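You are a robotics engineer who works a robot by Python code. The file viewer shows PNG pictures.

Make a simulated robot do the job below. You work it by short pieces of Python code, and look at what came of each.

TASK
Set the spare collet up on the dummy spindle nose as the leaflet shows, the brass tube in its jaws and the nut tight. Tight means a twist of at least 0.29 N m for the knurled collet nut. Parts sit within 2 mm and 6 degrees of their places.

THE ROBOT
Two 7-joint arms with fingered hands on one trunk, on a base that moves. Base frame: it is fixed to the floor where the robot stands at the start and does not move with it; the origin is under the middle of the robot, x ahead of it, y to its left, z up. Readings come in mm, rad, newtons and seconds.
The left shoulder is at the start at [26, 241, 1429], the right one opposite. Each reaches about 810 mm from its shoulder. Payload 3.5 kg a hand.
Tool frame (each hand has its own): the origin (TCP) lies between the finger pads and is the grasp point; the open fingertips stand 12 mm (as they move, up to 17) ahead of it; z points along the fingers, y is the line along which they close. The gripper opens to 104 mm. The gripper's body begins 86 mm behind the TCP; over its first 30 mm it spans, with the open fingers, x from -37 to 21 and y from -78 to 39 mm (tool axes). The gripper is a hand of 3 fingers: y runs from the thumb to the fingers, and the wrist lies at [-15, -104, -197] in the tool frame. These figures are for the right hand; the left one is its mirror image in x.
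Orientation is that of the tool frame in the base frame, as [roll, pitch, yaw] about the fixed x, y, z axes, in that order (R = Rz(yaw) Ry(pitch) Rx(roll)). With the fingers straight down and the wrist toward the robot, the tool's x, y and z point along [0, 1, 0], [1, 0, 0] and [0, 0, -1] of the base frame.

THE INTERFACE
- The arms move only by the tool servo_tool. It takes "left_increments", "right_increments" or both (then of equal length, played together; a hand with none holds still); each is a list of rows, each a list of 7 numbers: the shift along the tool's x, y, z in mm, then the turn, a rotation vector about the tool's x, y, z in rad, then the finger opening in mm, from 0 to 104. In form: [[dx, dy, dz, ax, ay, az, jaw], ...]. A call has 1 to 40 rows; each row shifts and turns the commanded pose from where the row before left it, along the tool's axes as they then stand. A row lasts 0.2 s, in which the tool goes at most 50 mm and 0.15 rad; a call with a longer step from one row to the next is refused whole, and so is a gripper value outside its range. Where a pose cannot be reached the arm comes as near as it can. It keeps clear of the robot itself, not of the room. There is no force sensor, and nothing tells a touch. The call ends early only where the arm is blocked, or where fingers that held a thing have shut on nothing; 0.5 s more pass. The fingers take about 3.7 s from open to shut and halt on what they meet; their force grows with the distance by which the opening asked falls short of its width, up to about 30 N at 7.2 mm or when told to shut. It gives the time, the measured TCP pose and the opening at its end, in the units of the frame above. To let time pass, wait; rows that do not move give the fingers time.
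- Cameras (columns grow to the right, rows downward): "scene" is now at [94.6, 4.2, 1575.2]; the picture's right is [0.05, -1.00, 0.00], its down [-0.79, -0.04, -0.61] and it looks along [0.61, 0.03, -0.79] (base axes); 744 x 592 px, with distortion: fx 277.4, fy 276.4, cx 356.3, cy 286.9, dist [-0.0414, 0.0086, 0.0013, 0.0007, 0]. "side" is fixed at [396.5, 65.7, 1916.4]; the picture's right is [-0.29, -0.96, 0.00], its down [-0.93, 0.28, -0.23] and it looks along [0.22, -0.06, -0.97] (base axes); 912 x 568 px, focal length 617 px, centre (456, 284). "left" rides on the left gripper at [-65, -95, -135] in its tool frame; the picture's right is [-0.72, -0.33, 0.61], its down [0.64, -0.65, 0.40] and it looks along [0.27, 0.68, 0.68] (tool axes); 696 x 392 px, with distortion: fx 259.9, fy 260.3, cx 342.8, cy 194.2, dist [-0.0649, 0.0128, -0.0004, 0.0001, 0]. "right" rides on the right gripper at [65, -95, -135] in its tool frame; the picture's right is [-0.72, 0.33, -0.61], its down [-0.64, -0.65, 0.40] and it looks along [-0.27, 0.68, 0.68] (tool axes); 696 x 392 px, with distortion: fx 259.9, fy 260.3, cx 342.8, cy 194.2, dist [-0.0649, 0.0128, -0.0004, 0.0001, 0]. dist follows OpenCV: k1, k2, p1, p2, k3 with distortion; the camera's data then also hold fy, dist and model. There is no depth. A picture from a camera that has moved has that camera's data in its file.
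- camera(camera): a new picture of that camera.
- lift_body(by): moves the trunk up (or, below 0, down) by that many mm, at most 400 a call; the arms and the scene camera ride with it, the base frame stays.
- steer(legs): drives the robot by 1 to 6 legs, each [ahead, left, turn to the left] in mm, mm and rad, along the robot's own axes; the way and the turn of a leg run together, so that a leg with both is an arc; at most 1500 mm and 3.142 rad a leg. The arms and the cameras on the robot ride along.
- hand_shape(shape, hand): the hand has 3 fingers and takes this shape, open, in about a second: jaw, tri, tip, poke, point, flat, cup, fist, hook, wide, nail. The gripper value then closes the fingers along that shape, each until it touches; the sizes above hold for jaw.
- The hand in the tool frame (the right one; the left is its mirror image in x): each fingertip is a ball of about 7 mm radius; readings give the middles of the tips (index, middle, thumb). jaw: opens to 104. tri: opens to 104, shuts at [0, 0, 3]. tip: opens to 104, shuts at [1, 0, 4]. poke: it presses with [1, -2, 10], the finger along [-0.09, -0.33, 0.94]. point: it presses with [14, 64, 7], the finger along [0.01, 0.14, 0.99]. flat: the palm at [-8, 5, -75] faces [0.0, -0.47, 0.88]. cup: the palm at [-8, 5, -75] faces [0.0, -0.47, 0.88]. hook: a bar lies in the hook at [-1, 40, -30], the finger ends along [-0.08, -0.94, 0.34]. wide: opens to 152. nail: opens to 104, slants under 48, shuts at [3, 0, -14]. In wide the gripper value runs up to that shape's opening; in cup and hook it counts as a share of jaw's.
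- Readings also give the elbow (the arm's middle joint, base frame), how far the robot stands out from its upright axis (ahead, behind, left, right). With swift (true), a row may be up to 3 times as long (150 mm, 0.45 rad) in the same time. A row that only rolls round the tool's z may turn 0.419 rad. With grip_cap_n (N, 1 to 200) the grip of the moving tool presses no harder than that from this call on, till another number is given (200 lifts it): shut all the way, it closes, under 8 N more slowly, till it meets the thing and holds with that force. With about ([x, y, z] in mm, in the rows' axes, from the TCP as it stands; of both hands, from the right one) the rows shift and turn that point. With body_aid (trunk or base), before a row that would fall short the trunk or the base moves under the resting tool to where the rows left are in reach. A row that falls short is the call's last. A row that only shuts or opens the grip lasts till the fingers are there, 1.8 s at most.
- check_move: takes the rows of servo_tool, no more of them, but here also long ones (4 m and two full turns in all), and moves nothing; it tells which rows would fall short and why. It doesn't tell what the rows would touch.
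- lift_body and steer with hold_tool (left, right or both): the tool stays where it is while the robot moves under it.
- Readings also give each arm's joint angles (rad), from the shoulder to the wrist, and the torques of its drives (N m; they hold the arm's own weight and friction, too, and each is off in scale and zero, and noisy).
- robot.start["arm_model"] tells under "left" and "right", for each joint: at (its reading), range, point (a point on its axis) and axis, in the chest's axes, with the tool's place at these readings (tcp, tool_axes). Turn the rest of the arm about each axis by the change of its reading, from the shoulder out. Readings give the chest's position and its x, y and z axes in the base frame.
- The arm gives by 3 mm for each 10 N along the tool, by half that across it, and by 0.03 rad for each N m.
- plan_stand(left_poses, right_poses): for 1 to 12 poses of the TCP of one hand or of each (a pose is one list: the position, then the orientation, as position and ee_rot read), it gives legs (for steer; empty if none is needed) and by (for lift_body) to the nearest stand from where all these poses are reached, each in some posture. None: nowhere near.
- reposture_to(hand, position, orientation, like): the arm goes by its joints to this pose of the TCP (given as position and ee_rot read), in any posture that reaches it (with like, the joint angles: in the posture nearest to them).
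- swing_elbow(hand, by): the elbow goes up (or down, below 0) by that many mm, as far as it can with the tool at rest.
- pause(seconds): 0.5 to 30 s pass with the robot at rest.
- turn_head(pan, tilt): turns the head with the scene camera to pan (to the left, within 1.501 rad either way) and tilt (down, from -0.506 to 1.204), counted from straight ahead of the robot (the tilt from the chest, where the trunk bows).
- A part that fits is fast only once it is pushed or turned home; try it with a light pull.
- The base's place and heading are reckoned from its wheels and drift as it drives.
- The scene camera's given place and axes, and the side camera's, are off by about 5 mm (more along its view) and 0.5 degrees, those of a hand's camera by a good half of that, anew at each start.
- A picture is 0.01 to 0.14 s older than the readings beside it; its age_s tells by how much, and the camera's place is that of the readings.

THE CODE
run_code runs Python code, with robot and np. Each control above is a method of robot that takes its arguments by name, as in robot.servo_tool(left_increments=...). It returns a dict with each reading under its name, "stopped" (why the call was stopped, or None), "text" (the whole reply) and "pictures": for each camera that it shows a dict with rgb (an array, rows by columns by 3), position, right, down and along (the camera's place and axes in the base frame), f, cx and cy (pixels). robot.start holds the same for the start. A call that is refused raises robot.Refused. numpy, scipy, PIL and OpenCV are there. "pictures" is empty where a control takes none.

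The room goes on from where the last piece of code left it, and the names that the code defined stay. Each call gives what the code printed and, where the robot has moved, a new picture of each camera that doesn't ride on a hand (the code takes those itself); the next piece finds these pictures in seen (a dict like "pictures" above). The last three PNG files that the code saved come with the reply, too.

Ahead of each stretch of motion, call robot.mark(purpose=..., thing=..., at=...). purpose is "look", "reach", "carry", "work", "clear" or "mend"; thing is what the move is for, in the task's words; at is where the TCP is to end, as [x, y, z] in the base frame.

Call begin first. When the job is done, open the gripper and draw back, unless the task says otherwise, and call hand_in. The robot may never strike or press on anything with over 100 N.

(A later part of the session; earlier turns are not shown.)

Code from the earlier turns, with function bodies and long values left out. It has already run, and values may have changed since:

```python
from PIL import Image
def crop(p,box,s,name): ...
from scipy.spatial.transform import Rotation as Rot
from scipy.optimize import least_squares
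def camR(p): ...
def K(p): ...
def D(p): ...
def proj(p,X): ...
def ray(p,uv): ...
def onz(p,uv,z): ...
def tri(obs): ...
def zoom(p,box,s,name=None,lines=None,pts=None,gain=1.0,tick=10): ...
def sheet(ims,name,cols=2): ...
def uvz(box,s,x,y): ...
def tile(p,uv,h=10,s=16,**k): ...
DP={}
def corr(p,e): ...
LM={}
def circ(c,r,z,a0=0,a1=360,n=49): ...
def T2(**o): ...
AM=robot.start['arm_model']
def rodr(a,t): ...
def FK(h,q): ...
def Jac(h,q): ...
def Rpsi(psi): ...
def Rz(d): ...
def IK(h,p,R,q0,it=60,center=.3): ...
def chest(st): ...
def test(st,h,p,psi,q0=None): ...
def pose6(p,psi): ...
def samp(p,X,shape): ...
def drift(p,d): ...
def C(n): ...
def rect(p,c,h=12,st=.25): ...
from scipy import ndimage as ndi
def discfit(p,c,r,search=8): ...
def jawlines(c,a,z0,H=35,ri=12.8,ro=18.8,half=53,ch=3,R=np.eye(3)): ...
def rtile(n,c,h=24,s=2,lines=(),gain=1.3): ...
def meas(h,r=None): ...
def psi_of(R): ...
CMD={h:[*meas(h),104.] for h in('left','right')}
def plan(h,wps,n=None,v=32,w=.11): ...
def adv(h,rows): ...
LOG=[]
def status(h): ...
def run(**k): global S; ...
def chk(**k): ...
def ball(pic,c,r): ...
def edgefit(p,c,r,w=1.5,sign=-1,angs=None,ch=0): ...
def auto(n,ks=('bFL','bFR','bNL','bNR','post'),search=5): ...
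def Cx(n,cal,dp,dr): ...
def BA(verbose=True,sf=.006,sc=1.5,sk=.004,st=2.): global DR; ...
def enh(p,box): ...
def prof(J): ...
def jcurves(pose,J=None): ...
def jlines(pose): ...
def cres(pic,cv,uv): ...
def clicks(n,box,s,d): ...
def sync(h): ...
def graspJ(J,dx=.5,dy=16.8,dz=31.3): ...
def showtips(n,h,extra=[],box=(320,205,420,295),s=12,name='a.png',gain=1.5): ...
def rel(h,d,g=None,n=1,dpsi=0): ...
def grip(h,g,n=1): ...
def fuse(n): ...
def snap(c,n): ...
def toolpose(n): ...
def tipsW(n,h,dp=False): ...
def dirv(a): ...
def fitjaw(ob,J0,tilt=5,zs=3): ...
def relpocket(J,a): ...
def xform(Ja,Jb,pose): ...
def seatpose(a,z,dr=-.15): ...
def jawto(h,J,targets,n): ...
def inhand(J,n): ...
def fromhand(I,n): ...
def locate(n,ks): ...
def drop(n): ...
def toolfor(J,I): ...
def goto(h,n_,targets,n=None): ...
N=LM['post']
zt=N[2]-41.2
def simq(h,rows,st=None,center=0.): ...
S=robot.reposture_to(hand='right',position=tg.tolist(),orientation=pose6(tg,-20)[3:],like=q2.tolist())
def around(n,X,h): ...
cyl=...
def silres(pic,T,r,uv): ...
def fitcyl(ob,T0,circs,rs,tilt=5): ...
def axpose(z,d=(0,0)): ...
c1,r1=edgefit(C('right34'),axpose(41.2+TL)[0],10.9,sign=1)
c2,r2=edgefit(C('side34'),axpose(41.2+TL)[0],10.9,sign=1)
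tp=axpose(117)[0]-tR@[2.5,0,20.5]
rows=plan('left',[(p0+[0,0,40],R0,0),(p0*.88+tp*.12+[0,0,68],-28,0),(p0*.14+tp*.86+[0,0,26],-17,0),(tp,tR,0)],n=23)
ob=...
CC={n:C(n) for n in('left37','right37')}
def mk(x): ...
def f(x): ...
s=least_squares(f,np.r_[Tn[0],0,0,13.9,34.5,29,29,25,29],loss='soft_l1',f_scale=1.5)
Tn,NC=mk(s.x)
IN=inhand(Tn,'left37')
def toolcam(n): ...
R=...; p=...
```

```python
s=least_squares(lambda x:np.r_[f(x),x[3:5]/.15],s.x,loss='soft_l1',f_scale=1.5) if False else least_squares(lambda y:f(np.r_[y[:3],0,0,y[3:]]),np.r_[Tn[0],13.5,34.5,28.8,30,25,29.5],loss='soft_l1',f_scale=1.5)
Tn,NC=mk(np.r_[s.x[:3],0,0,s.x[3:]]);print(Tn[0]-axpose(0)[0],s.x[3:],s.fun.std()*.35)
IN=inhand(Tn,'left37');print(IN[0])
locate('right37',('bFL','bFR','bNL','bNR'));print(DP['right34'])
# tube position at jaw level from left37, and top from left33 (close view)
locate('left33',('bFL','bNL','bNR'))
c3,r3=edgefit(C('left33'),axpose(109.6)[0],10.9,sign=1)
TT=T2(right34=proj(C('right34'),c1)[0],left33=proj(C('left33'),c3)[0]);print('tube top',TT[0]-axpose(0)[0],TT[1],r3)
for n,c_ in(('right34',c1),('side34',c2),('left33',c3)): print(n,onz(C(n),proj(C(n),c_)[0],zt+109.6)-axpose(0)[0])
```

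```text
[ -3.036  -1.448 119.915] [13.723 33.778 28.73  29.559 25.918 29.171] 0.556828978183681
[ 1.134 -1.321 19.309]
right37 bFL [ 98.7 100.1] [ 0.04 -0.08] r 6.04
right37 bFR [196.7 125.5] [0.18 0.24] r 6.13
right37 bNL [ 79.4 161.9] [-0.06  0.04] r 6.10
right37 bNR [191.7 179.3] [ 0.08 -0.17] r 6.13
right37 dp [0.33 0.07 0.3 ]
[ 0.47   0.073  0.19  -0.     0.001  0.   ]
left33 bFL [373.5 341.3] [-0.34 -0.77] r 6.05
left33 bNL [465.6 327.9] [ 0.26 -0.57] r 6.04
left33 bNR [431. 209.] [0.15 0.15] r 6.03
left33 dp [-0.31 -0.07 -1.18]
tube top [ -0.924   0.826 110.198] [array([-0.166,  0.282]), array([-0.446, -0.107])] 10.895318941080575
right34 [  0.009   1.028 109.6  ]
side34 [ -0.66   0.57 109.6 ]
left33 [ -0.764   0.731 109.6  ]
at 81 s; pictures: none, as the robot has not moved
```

```python
IN=(np.array([1.25,-1.1,19.7]),IN[1]);Tn=fromhand(IN,'left37')
run(left=jawto('left',Tn,[axpose(108,(-.7,.8)),axpose(84,(-.7,.8))],6))
snap('left','left38');snap('right','right38');locate('left38',('bNL','bNR'));DP['right38']=DP['right37']
Tn=fromhand(IN,'left38');print(Tn[0]-axpose(0)[0],Tn[1][:,2])
def shownut(k,T,extra=[],name='a.png'):
    LL=cyl(T,[NC['h'],NC['b']])+extra
    sheet([zoom(C('left%s'%k),(295,190,445,325),6,gain=1.8,lines=LL),zoom(C('right%s'%k),(85,30,225,170),6,gain=1.6,lines=LL)],name)
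shownut(38,Tn,[(circ(N+[-.7,.8,0],12.7,zt+110),(255,0,0))])
```

```text
left t 82.5 pos [669.9 -91.6 964.5] psi -15.3 z [-0.001 -0.005 -1.   ] err [ 1.  -0.3  0.4] [-0.29  0.04 -0.29] gap 50.5 
  tips [[-5.5, 31.9, 4.2], [11.0, 32.8, 3.7], [-0.3, -33.7, 3.0]] q [0.717, 0.127, -1.241, 1.325, 0.08, -1.271, 1.288] 
  tau [12.31, -3.38, 5.07, 4.3, -0.65, 0.33, 0.02] elbow [518.3, 224.5, 1204.9] chest [221.6, 64.1, 1429.9]
left38 bNL [424.9 357.2] [0.15 0.06] r 6.06
left38 bNR [476.3 242. ] [0.14 0.26] r 6.07
left38 dp [ 0.06 -0.12 -0.27]
[ 1.343  0.712 83.256] [0.    0.001 1.   ]
at 82 s; pictures: scene, side, a.png
```

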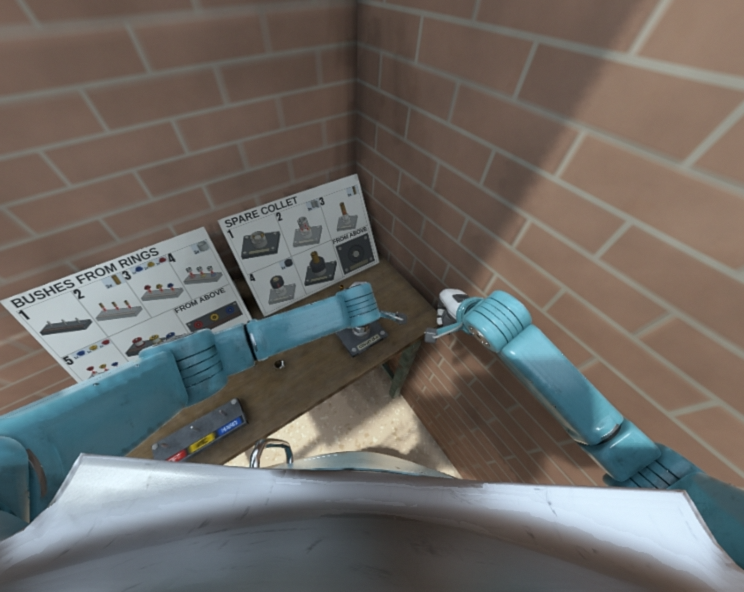

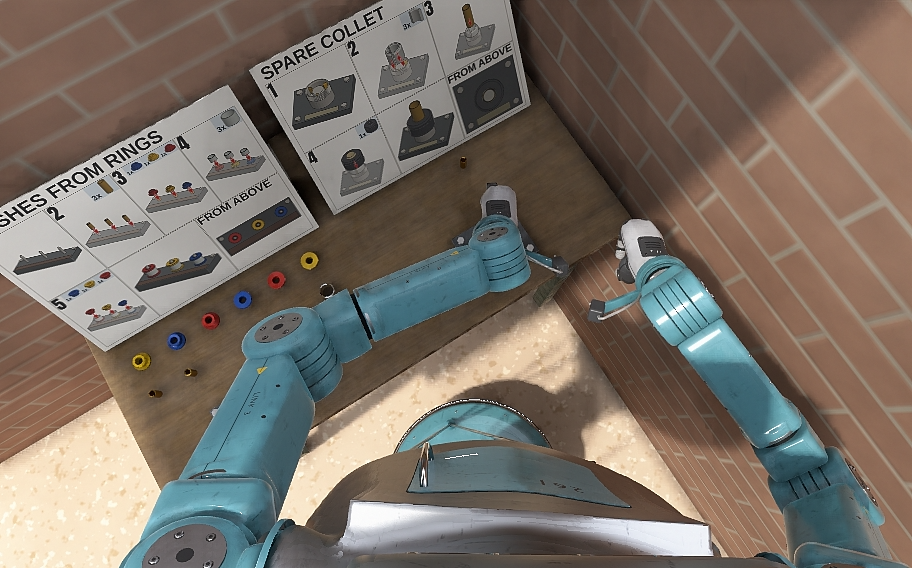

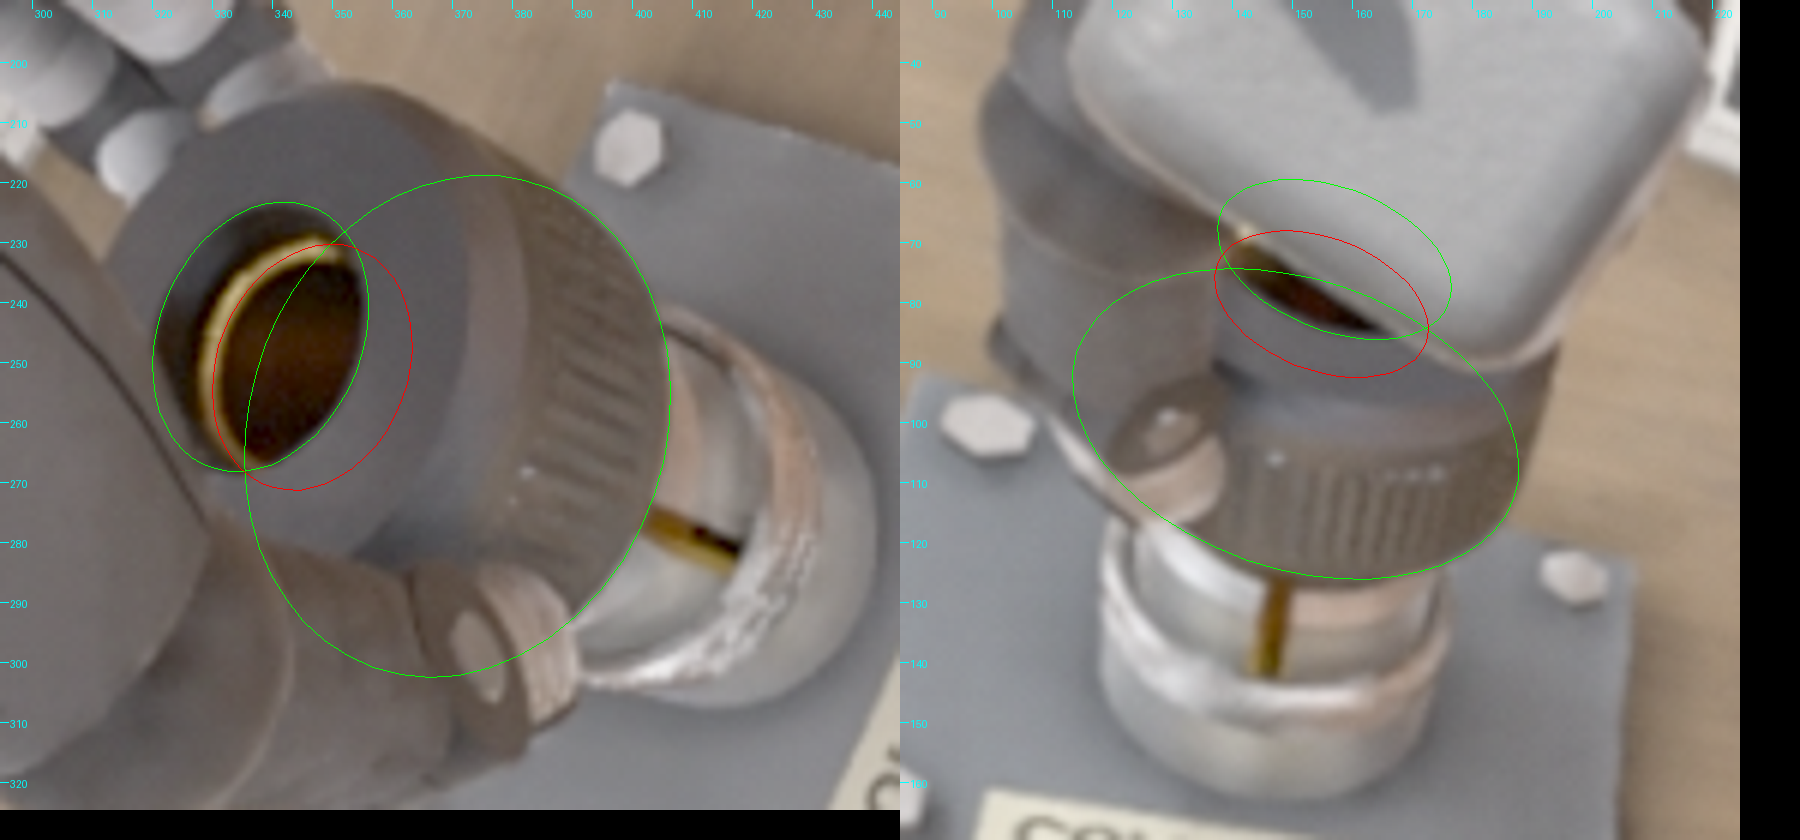

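```python
locate('left38',('bFR','bNL','bNR'));Tn=fromhand(IN,'left38');print('nut',Tn[0]-axpose(0)[0])
pts_=[uvz((295,190),6,*u) for u in[(335,262),(290,268),(245,310),(220,370),(222,420),(243,452)]]
for z in(109,110,111,112):
    s=least_squares(lambda x:sum([cres(C('left38'),circ(x,10.9,zt+z,n=73),u) for u in pts_],[]),N[:2]);print(z,s.x-N[:2],s.fun.std())
b=(312,215,372,275)
sheet([zoom(C('left38'),b,13,gain=2.2,lines=[(circ(s.x,10.9,zt+112),(255,0,0))]+cyl(Tn,[NC['h'],NC['u']])),zoom(C('left38'),b,13,gain=2.2)],'a.png')
b=(110,110,190,170);sheet([zoom(C('right37'),b,10,gain=1.3),zoom(C('right38'),b,10,gain=1.3)],'b.png')
```

```text
left38 bFR [399.2 214.1] [-0.12  0.1 ] r 6.06
left38 bNL [424.9 357.2] [-0.   -0.06] r 6.06
left38 bNR [476.3 242. ] [0.   0.07] r 6.07
left38 dp [ 0.03 -0.16 -0.36]
nut [ 1.327  0.68  83.351]
109 [0.972 1.726] 0.23112015745975917
110 [0.049 1.376] 0.20292360655638952
111 [-0.873  1.025] 0.18900551383603972
112 [-1.805  0.675] 0.19369231329494271
at 82 s; pictures: a.png, b.png
```

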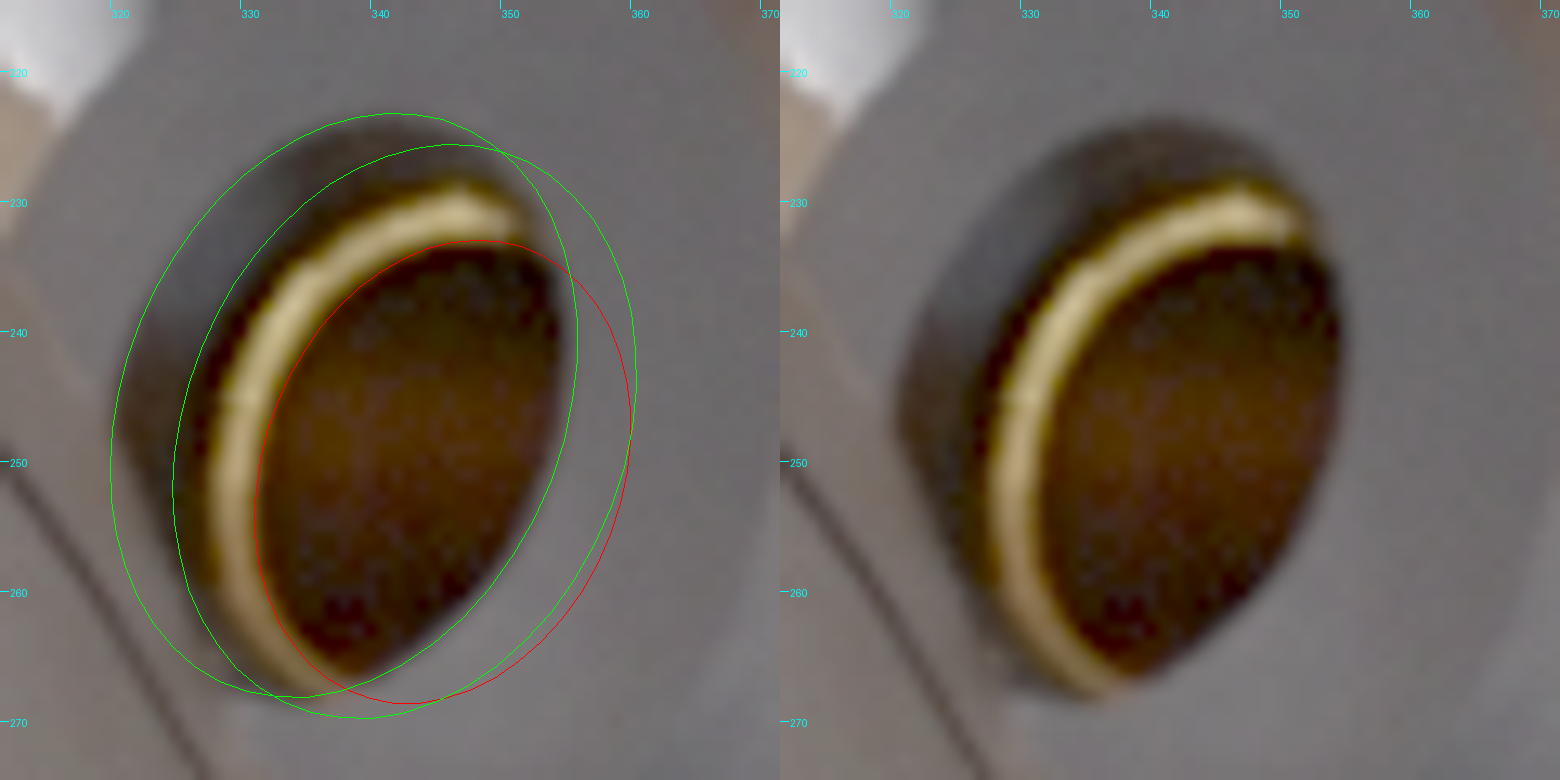

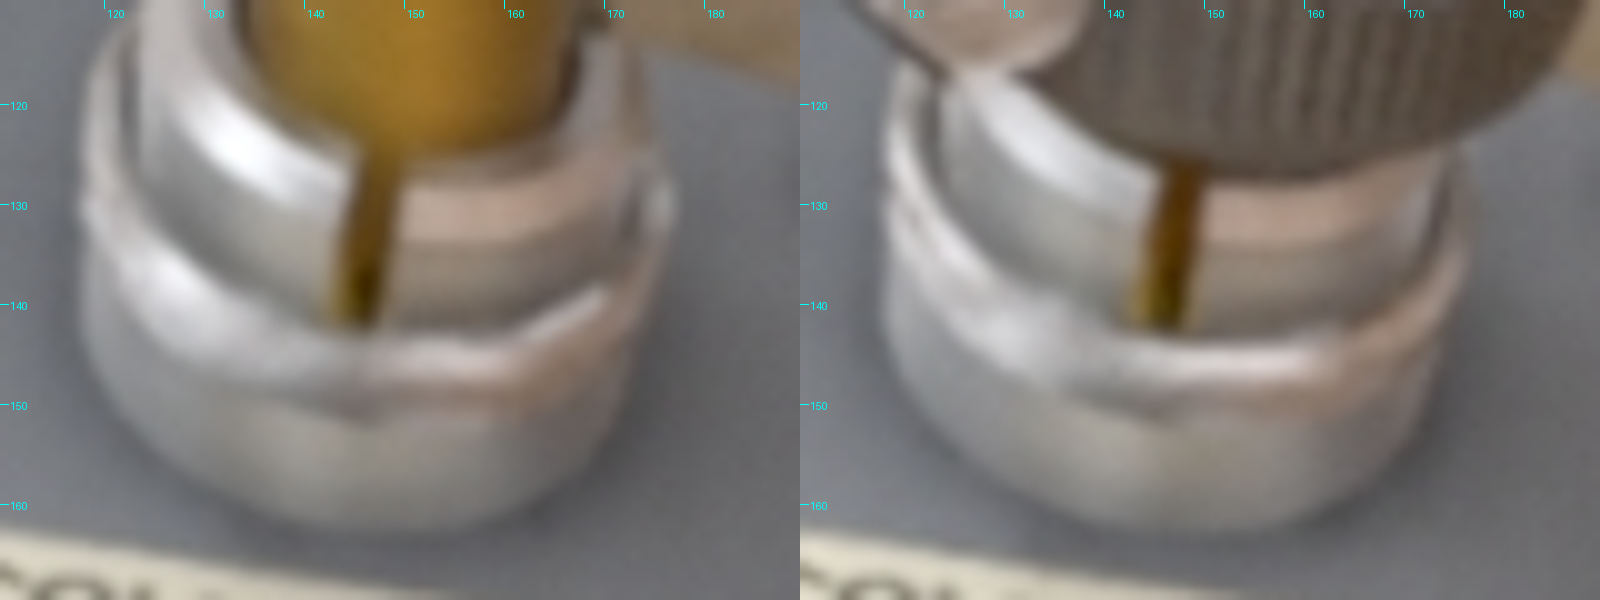

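```python
run(left=jawto('left',Tn,[axpose(82.3,(-.2,1.0)),axpose(73,(-.2,.9))],6))
snap('left','left39');snap('right','right39');locate('left39',('bNL','bNR'));DP['right39']=DP['right37']
Tn=fromhand(IN,'left39');print(Tn[0]-axpose(0)[0],Tn[1][:,2])
shownut(39,Tn,[(circ(N+[-.4,1,0],12.7,zt+110),(255,0,0))])
```

```text
left t 84.2 pos [667.4 -92.  954.6] psi -15.3 z [ 0.    -0.005 -1.   ] err [ 0.1 -0.9  0.8] [-0.39 -0.   -0.32] gap 50.5 
  tips [[-5.5, 31.9, 4.2], [11.0, 32.8, 3.7], [-0.3, -33.7, 3.0]] q [0.702, 0.119, -1.246, 1.295, 0.063, -1.244, 1.299] 
  tau [12.37, -4.13, 5.33, 4.21, -0.55, 0.47, -0.05] elbow [514.4, 221.6, 1199.5] chest [221.5, 64.1, 1429.9]
left39 bNL [417.5 355. ] [-0.14 -0.56] r 6.05
left39 bNR [470.7 236.4] [-0.18 -0.13] r 5.99
left39 dp [-0.42 -0.02 -0.34]
[-0.859  0.891 72.658] [-0.     0.001  1.   ]
at 84 s; pictures: scene, side, a.png
```

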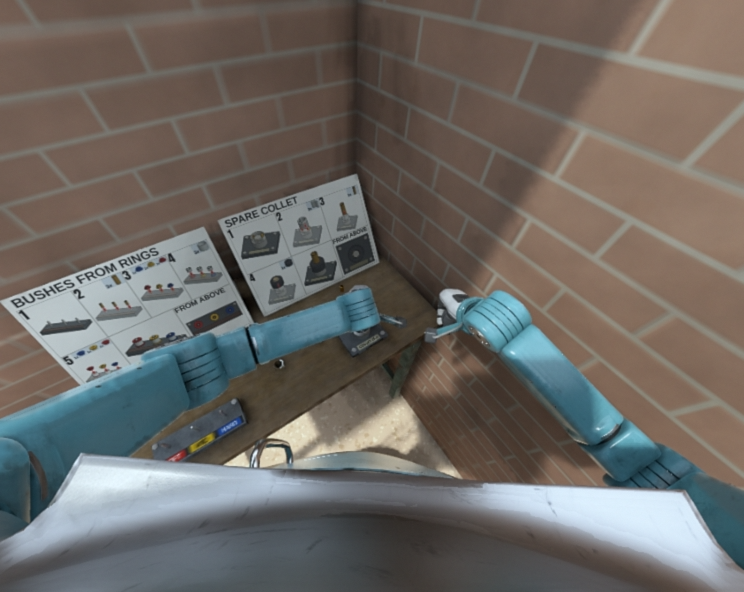

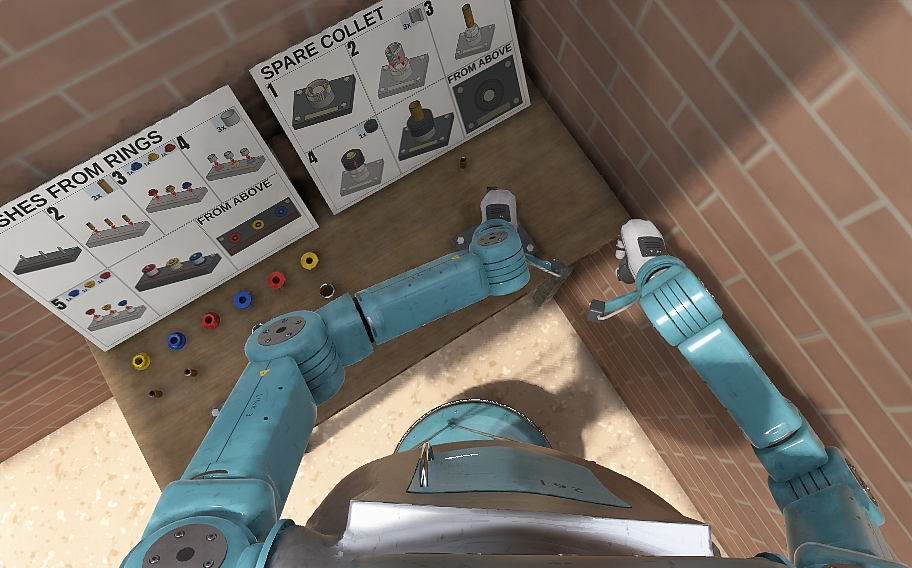

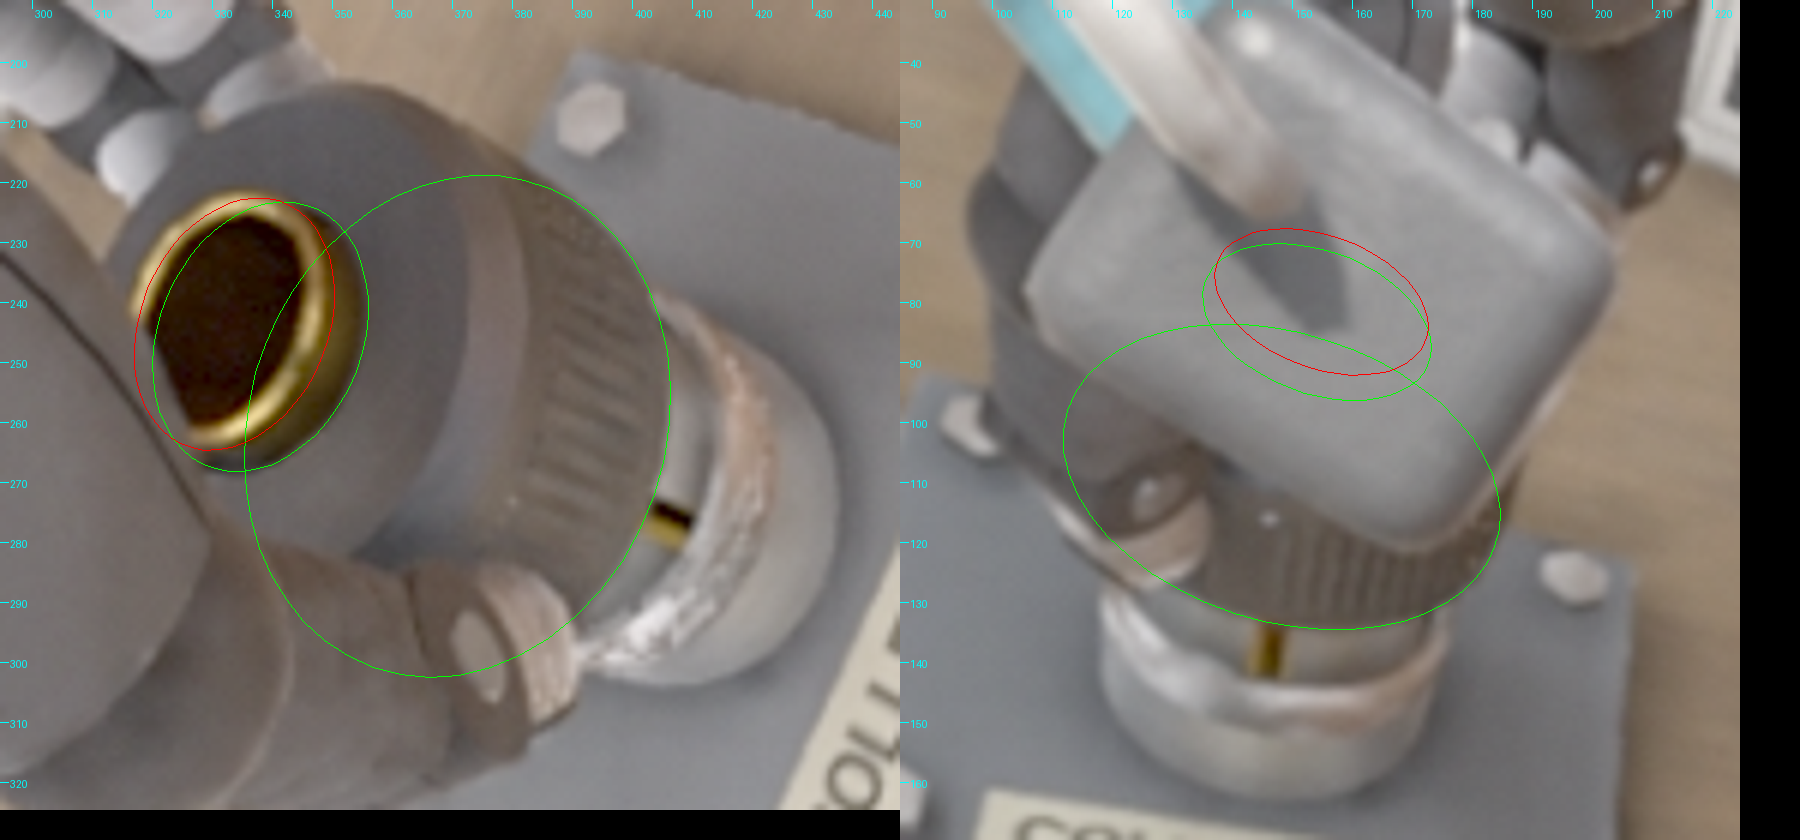

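```python
def linkRs(h,q):
    m=AM[h];R=np.eye(3);out=[]
    for i in range(7): R=R@rodr(m['axis'][i],q[i]-m['at'][i]);out.append(R)
    return out
def regress(st,held):
    q=st['left_joint angles'];Rc=np.array(st['chest axes']).T;up=Rc.T@[0,0,1.];J,p,R,pts=Jac('left',q);Rs=linkRs('left',q);Y=np.zeros((7,29))
    for j in range(7):
        for k in range(j,7): Y[j,3*k:3*k+3]=np.cross(up,J[3:,j])@Rs[k]
    Y[:,21:28]=np.eye(7);Y[:,28]=held*(J[:3].T@up)/1000
    return Y
SG=np.array([.45,.35,.2,.27,.07,.09,.035])
FREE=[]
for l in LOG:
    t=l['time_s']
    if t in(17.0,17.6,32.7,66.1,66.8,11.5,25.0,59.6,75.8): continue
    FREE.append((l,1. if t>76 else .25 if (12<t<17 or 26<t<32 or 60<t<65) else 0))
def fitgrav():
    global TH
    Y=np.concatenate([regress(l,h)/SG[:,None] for l,h in FREE]);y=np.concatenate([np.array(l['left_joint torques'])/SG for l,h in FREE])
    lam=np.diag(np.r_[[.1]*12,[.5]*9,[1]*4,[5]*3,.1])
    TH=np.linalg.lstsq(np.r_[Y,lam],np.r_[y,np.zeros(29)],rcond=None)[0];print('resid',((Y@TH-y).reshape(-1,7).std(0)*SG).round(3),'nut weight',TH[28],len(FREE))
fitgrav()
def wrench(st,held=0,pr=True):
    sts=st if isinstance(st,list) else [st];st=sts[-1]
    q=st['left_joint angles'];Rc=np.array(st['chest axes']).T;J=Jac('left',q)[0];A=np.c_[(Rc@J[:3]).T/1000,(Rc@J[3:]).T]/SG[:,None]
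    y=(np.mean([s_['left_joint torques'] for s_ in sts],0)-regress(st,held)@TH)/SG;k=np.sqrt(len(sts))
    A=np.r_[A*k,np.diag([.1,.1,.1,1/.15,1/.15,.5])];w=np.linalg.lstsq(A,np.r_[y*k,np.zeros(6)],rcond=None)[0]
    if pr: print('hand exerts F',w[:3].round(1),'M',w[3:].round(2),'sd',np.sqrt(np.diag(np.linalg.inv(A.T@A))).round(2))
    return w
wrench(S,1)
run(left=jawto('left',Tn,[axpose(62,(0,.3)),axpose(45,(0,.1))],7));wrench(S,1)
snap('left','left40');snap('right','right40');locate('left40',('bNL','bNR'));DP['right40']=DP['right37']
Tn=fromhand(IN,'left40');print(Tn[0]-axpose(0)[0],Tn[1][:,2])
shownut(40,Tn,[(circ(N,24.5,zt+14),(255,0,0))])
```

```text
resid [0.346 0.306 0.183 0.236 0.041 0.054 0.033] nut weight 2.9126895726969564 30
hand exerts F [ 0.1 -0.1  0.8] M [ 0.03  0.15 -0.09] sd [0.7  0.86 0.93 0.13 0.11 0.08]
left t 85.9 pos [667.3 -93.  927.2] psi -15.3 z [-0.    -0.006 -1.   ] err [-0.9 -1.1  1.1] [-0.5  -0.   -0.41] gap 50.2 
  tips [[-5.5, 31.9, 4.2], [11.0, 32.8, 3.7], [-0.3, -33.7, 3.0]] q [0.679, 0.086, -1.255, 1.187, 0.028, -1.159, 1.318] 
  tau [11.35, -3.04, 4.5, 3.97, -0.62, 0.27, 0.0] elbow [501.9, 213.7, 1195.8] chest [221.6, 64.1, 1429.9]
hand exerts F [ 0.1  0.9 -0.7] M [-0.07 -0.04 -0.02] sd [0.73 0.89 1.01 0.13 0.11 0.08]
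left40 bNL [399.2 356.6] [-0.25 -0.82] r 6.07
left40 bNR [458.9 225.8] [-0.26 -0.26] r 6.05
left40 dp [-0.6   0.01 -0.44]
[-1.62  -0.163 45.95 ] [-0.     0.002  1.   ]
at 86 s; pictures: scene, side, a.png
```

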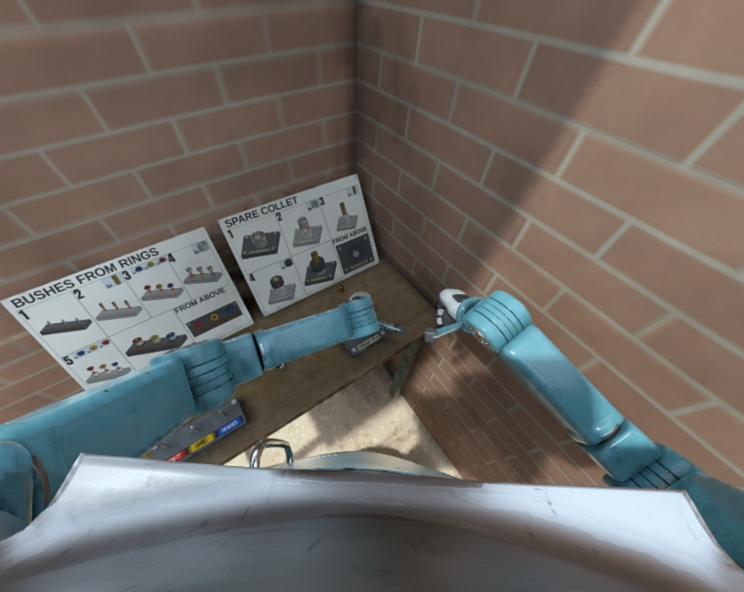

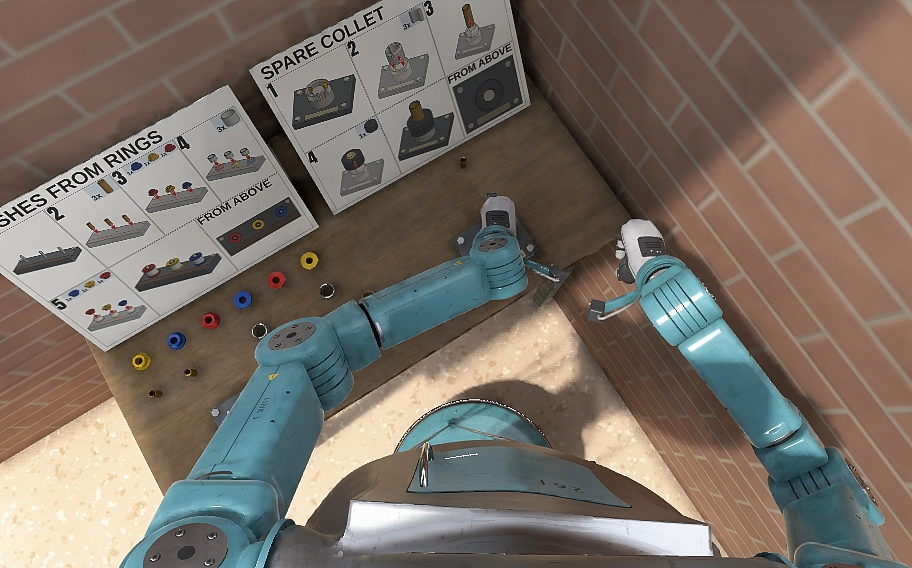

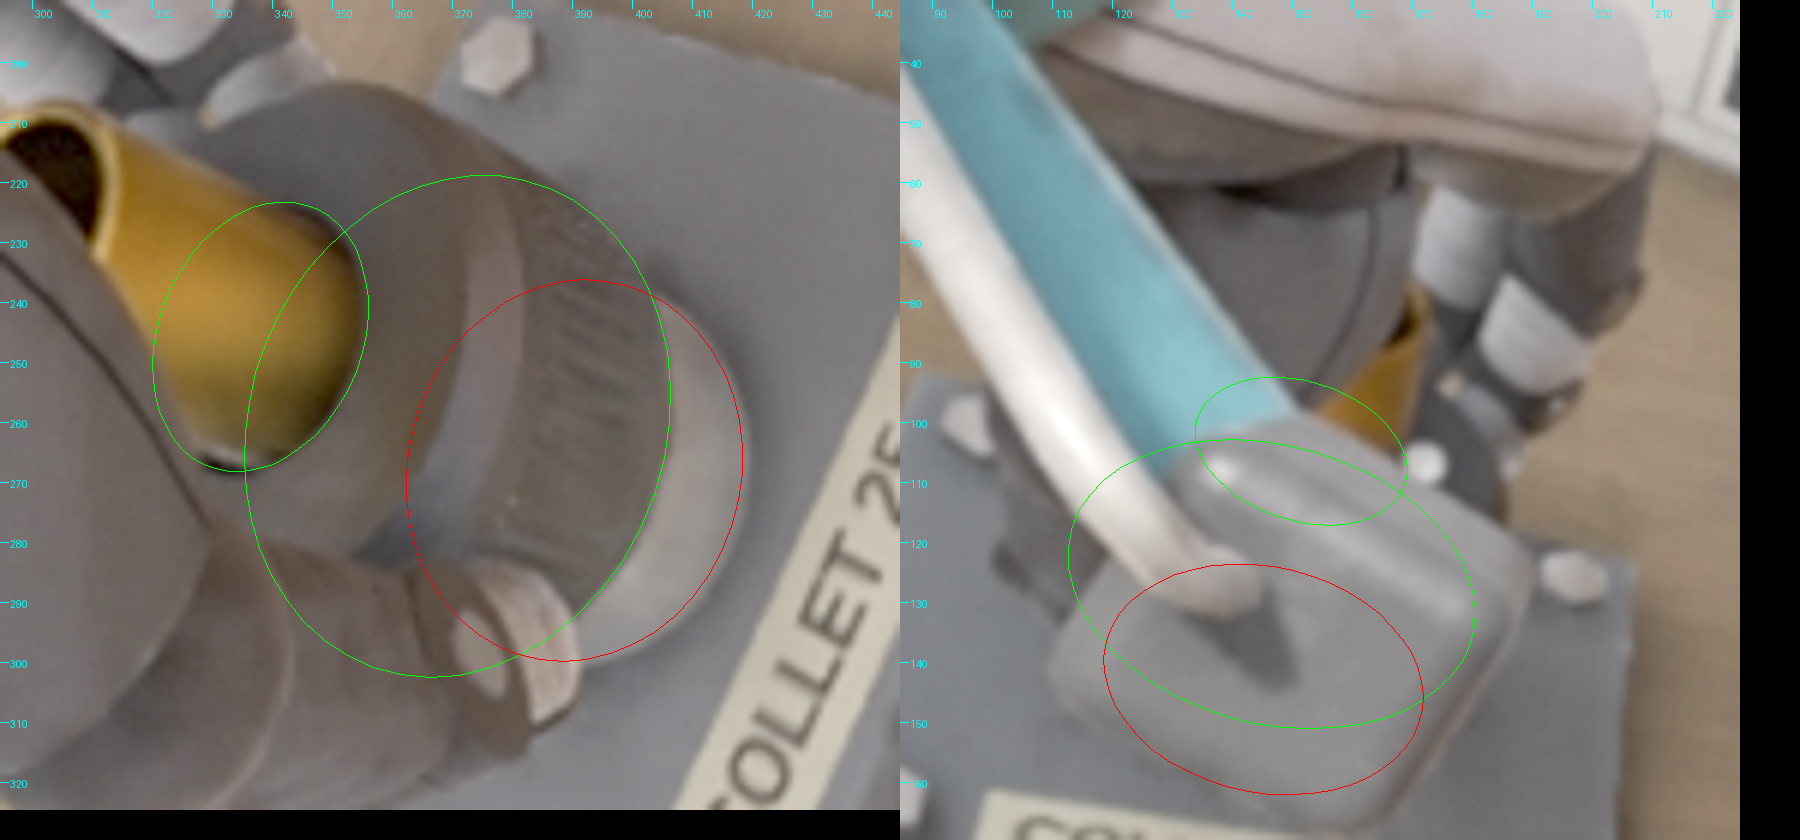

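```python
FREE+=[(LOG[-1],1.)]
run(left=jawto('left',Tn,[axpose(45,(-.2,0)),axpose(41.5,(-.2,0))],3));w=wrench(S,1)
k=0
while w[2]>-4.5 and k<4:
    run(left=rel('left',[0,0,-2.2]));w=wrench(S,1);k+=1
snap('left','left41');snap('right','right41');locate('left41',('bFR','bNL','bNR'));DP['right41']=DP['right37']
Tn=fromhand(IN,'left41');print(Tn[0]-axpose(0)[0],Tn[1][:,2])
shownut(41,Tn,[(circ(N,24.5,zt+14),(255,0,0))])
```

```text
left t 86.8 pos [667.1 -93.6 924.8] psi -15.1 z [ 0.002 -0.003 -1.   ] err [-2.5 -1.8  3.1] [-0.43 -0.12 -0.22] gap 50.0 
  tips [[-5.5, 31.9, 4.2], [10.6, 31.5, 4.3], [-1.2, -34.8, 2.3]] q [0.681, 0.073, -1.253, 1.164, 0.024, -1.154, 1.319] 
  tau [10.87, -0.89, 4.46, 2.12, -0.67, -0.03, -0.07] elbow [504.8, 208.8, 1196.0] chest [220.5, 64.2, 1429.8]
hand exerts F [ 3.2  1.5 -5. ] M [-0.09  0.09 -0.07] sd [0.73 0.89 1.01 0.13 0.11 0.08]
left41 bFR [376.6 198.6] [-1.16  0.46] r 6.11
left41 bNL [397.8 358.5] [-0.54 -0.35] r 5.99
left41 bNR [458.6 226.6] [-0.67  0.51] r 5.99
left41 dp [-0.56 -0.71 -0.71]
[-0.827 -0.942 44.035] [-0.002 -0.001  1.   ]
at 87 s; pictures: scene, side, a.png
```

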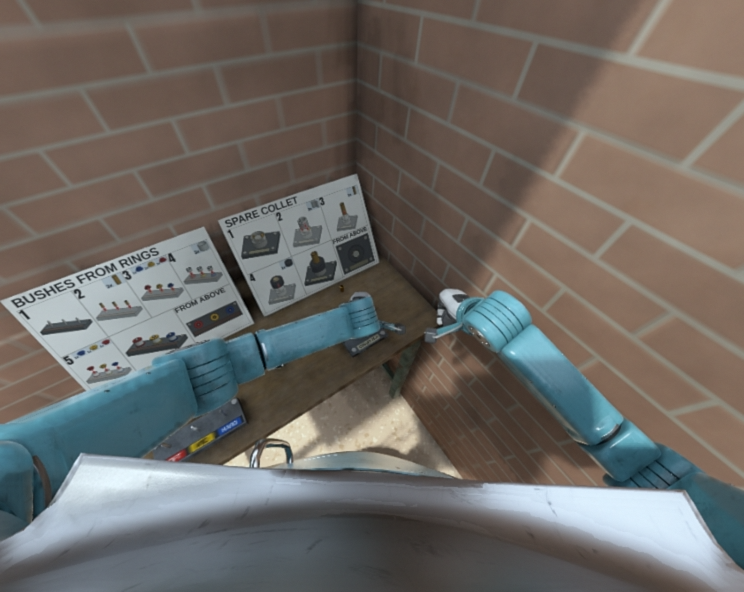

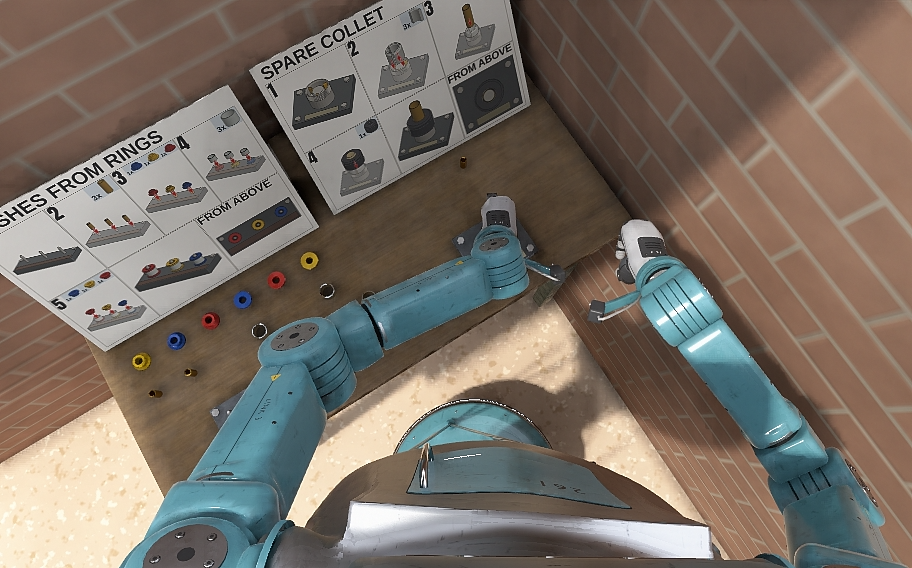

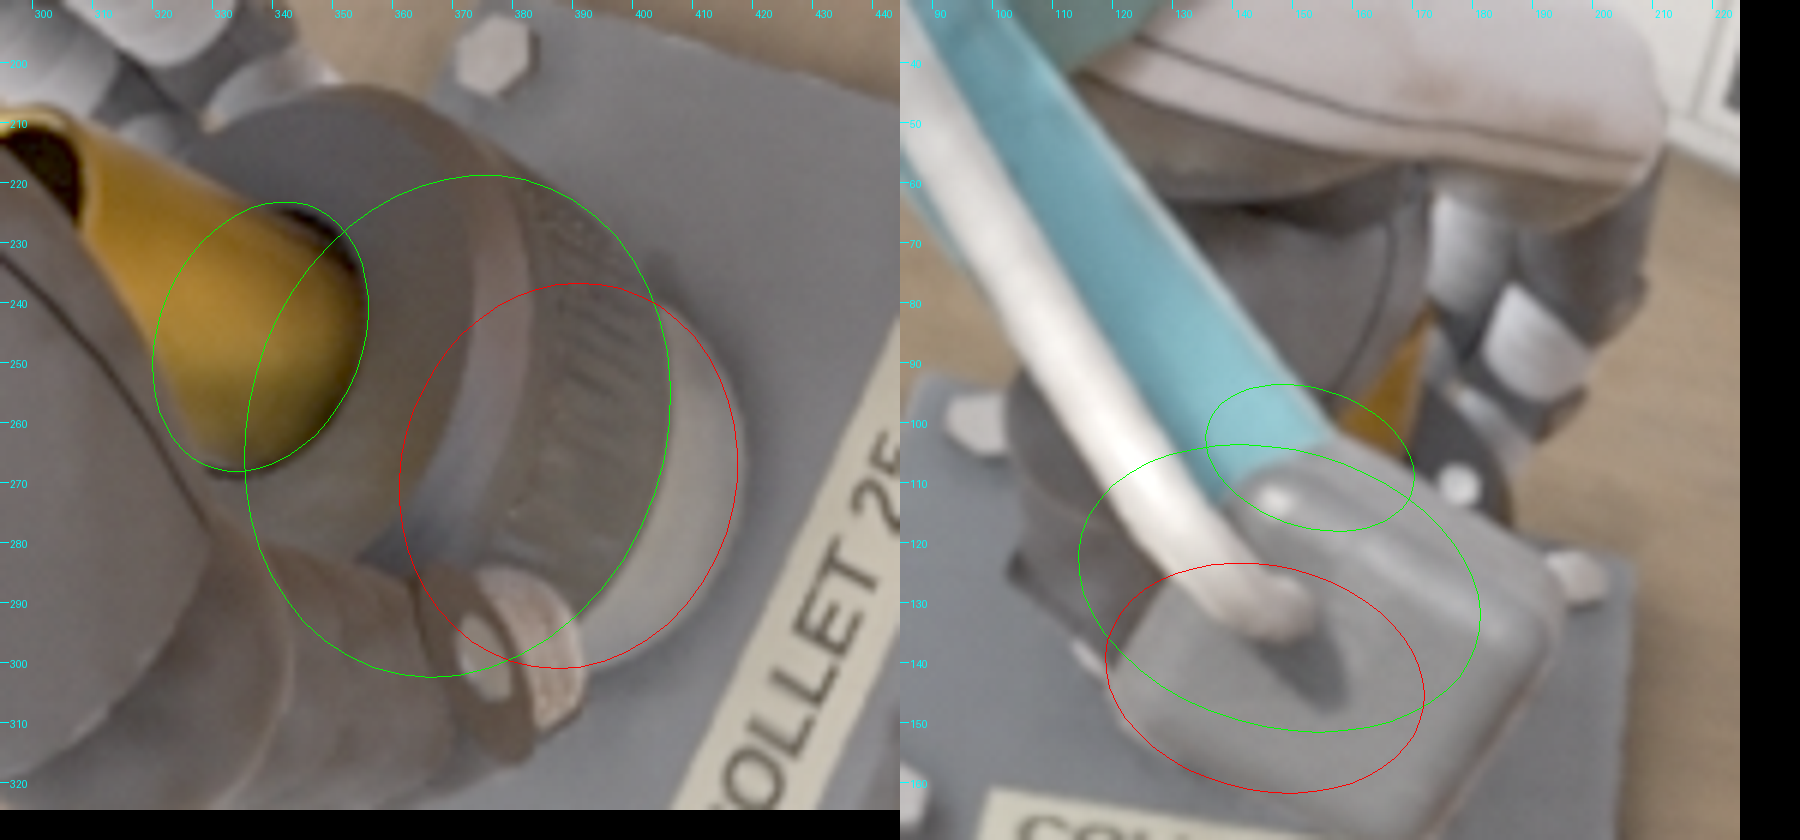

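```python
O=LM['lfBL'];ex=LM['lfBR']-O;ey=LM['lfTL']-O
def leaf(n,u0,u1,v0,v1,s=6):
    Lx,Ly=np.linalg.norm(ex),np.linalg.norm(ey);uu,vv=np.meshgrid(np.arange(u0*Lx,u1*Lx,1/s)/Lx,np.arange(v1*Ly,v0*Ly,-1/s)/Ly)
    X=O+np.outer(uu.ravel(),ex)+np.outer(vv.ravel(),ey);im=samp(C(n),X,uu.shape);return Image.fromarray((255*(im/255.)**.6).astype(np.uint8))
sheet([leaf('left2',.33,.67,.02,.46),leaf('left7',.33,.67,.02,.46)],'a.png')
```

```text
at 87 s; pictures: a.png
```

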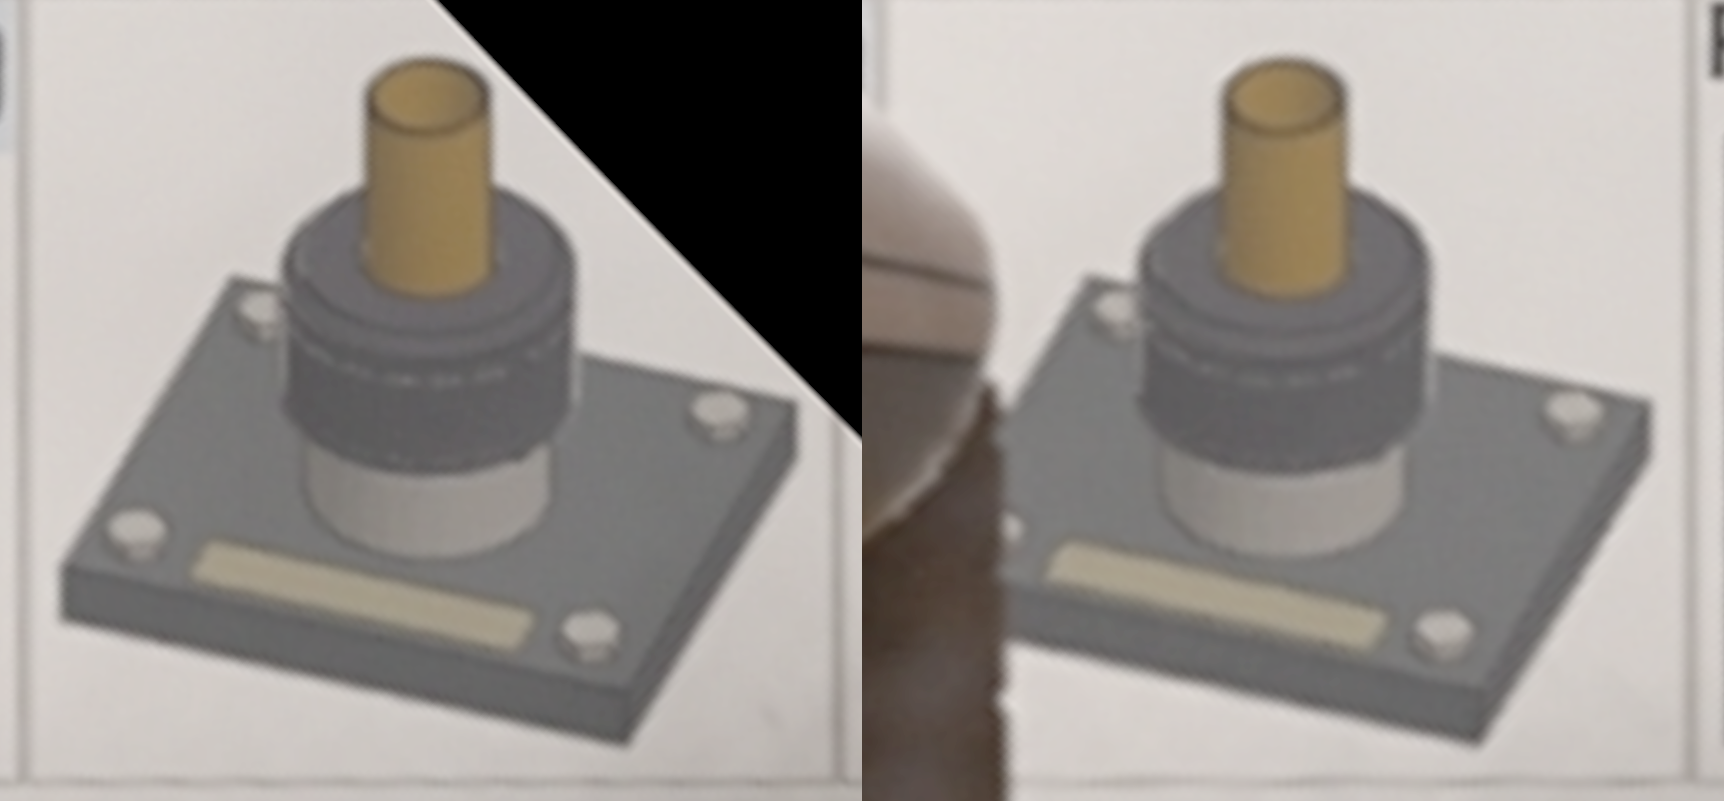

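```python
def turnrows(dpsi,dz=0,dxy=(0,0),piv=(1.9,-.9),g=0,n=None):
    p,R,_=CMD['left'];pv=np.r_[piv,0];c=p+R@pv;n=n or max(1,int(np.ceil(abs(np.radians(dpsi))/.115)))
    t=np.linspace(0,1,n+1)[1:];t=.6*t+.4*(3*t**2-2*t**3);rows=[];R0=R
    for s in t:
        Rn=Rz(dpsi*s)@R0;pn=c+s*np.r_[dxy,dz]-Rn@pv
        rows.append([float(a) for a in np.r_[R.T@(pn-p),Rot.from_matrix(R.T@Rn).as_rotvec(),g]]);p,R=pn,Rn
    return rows
robot.mark(purpose="work",thing="screw the knurled collet nut down",at=(meas('left')[0]).tolist())
run(left=turnrows(-55,-.5,(-.8,-.3)));wrench(S,1)
def looknut(k,ks=('bFL','bNL','bNR')):
    global Tn
    snap('left','left%d'%k);snap('right','right%d'%k);locate('left%d'%k,ks);locate('right%d'%k,('bNL','bNR'))
    Tn=fromhand(IN,'left%d'%k);print('nut by hand',(Tn[0]-axpose(0)[0]).round(2),Tn[1][:,2])
    shownut(k,Tn,[(circ(N,24.5,zt+14),(255,0,0)),(circ(N,12.7,zt+110.4),(255,0,0))])
looknut(42)
```

```text
left t 89.0 pos [665.6 -92.6 924.4] psi -69.9 z [ 0.007 -0.004 -1.   ] err [-1.4 -1.1  3.2] [-0.42 -0.17  0.  ] gap 50.4 
  tips [[-5.5, 31.9, 4.2], [9.8, 31.8, 4.4], [-1.2, -34.8, 2.3]] q [0.944, 0.269, -1.606, 1.138, 0.89, -0.504, 0.25] 
  tau [12.37, -1.19, 4.76, 0.57, -0.12, 0.57, -0.18] elbow [563.7, 250.1, 1250.0] chest [220.8, 64.2, 1429.7]
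hand exerts F [ 2.6 -2.  -7.8] M [ 0.03  0.06 -0.15] sd [0.74 1.01 1.18 0.12 0.13 0.1 ]
left42 bFL [368.4 352.9] [-1.05 -0.67] r 6.03
left42 bNL [465.9 304.1] [-0.63 -0.65] r 6.00
left42 bNR [401. 193.] [-0.63 -0.03] r 6.07
left42 dp [-0.7   0.35 -0.72]
right42 bNL [ 80.3 161.8] [-0.18  0.54] r 6.02
right42 bNR [192.1 179.2] [-0.26  0.48] r 6.08
right42 dp [0.26 0.01 0.27]
nut by hand [-0.64  0.3  43.64] [-0.01   0.003  1.   ]
at 89 s; pictures: scene, side, a.png
```

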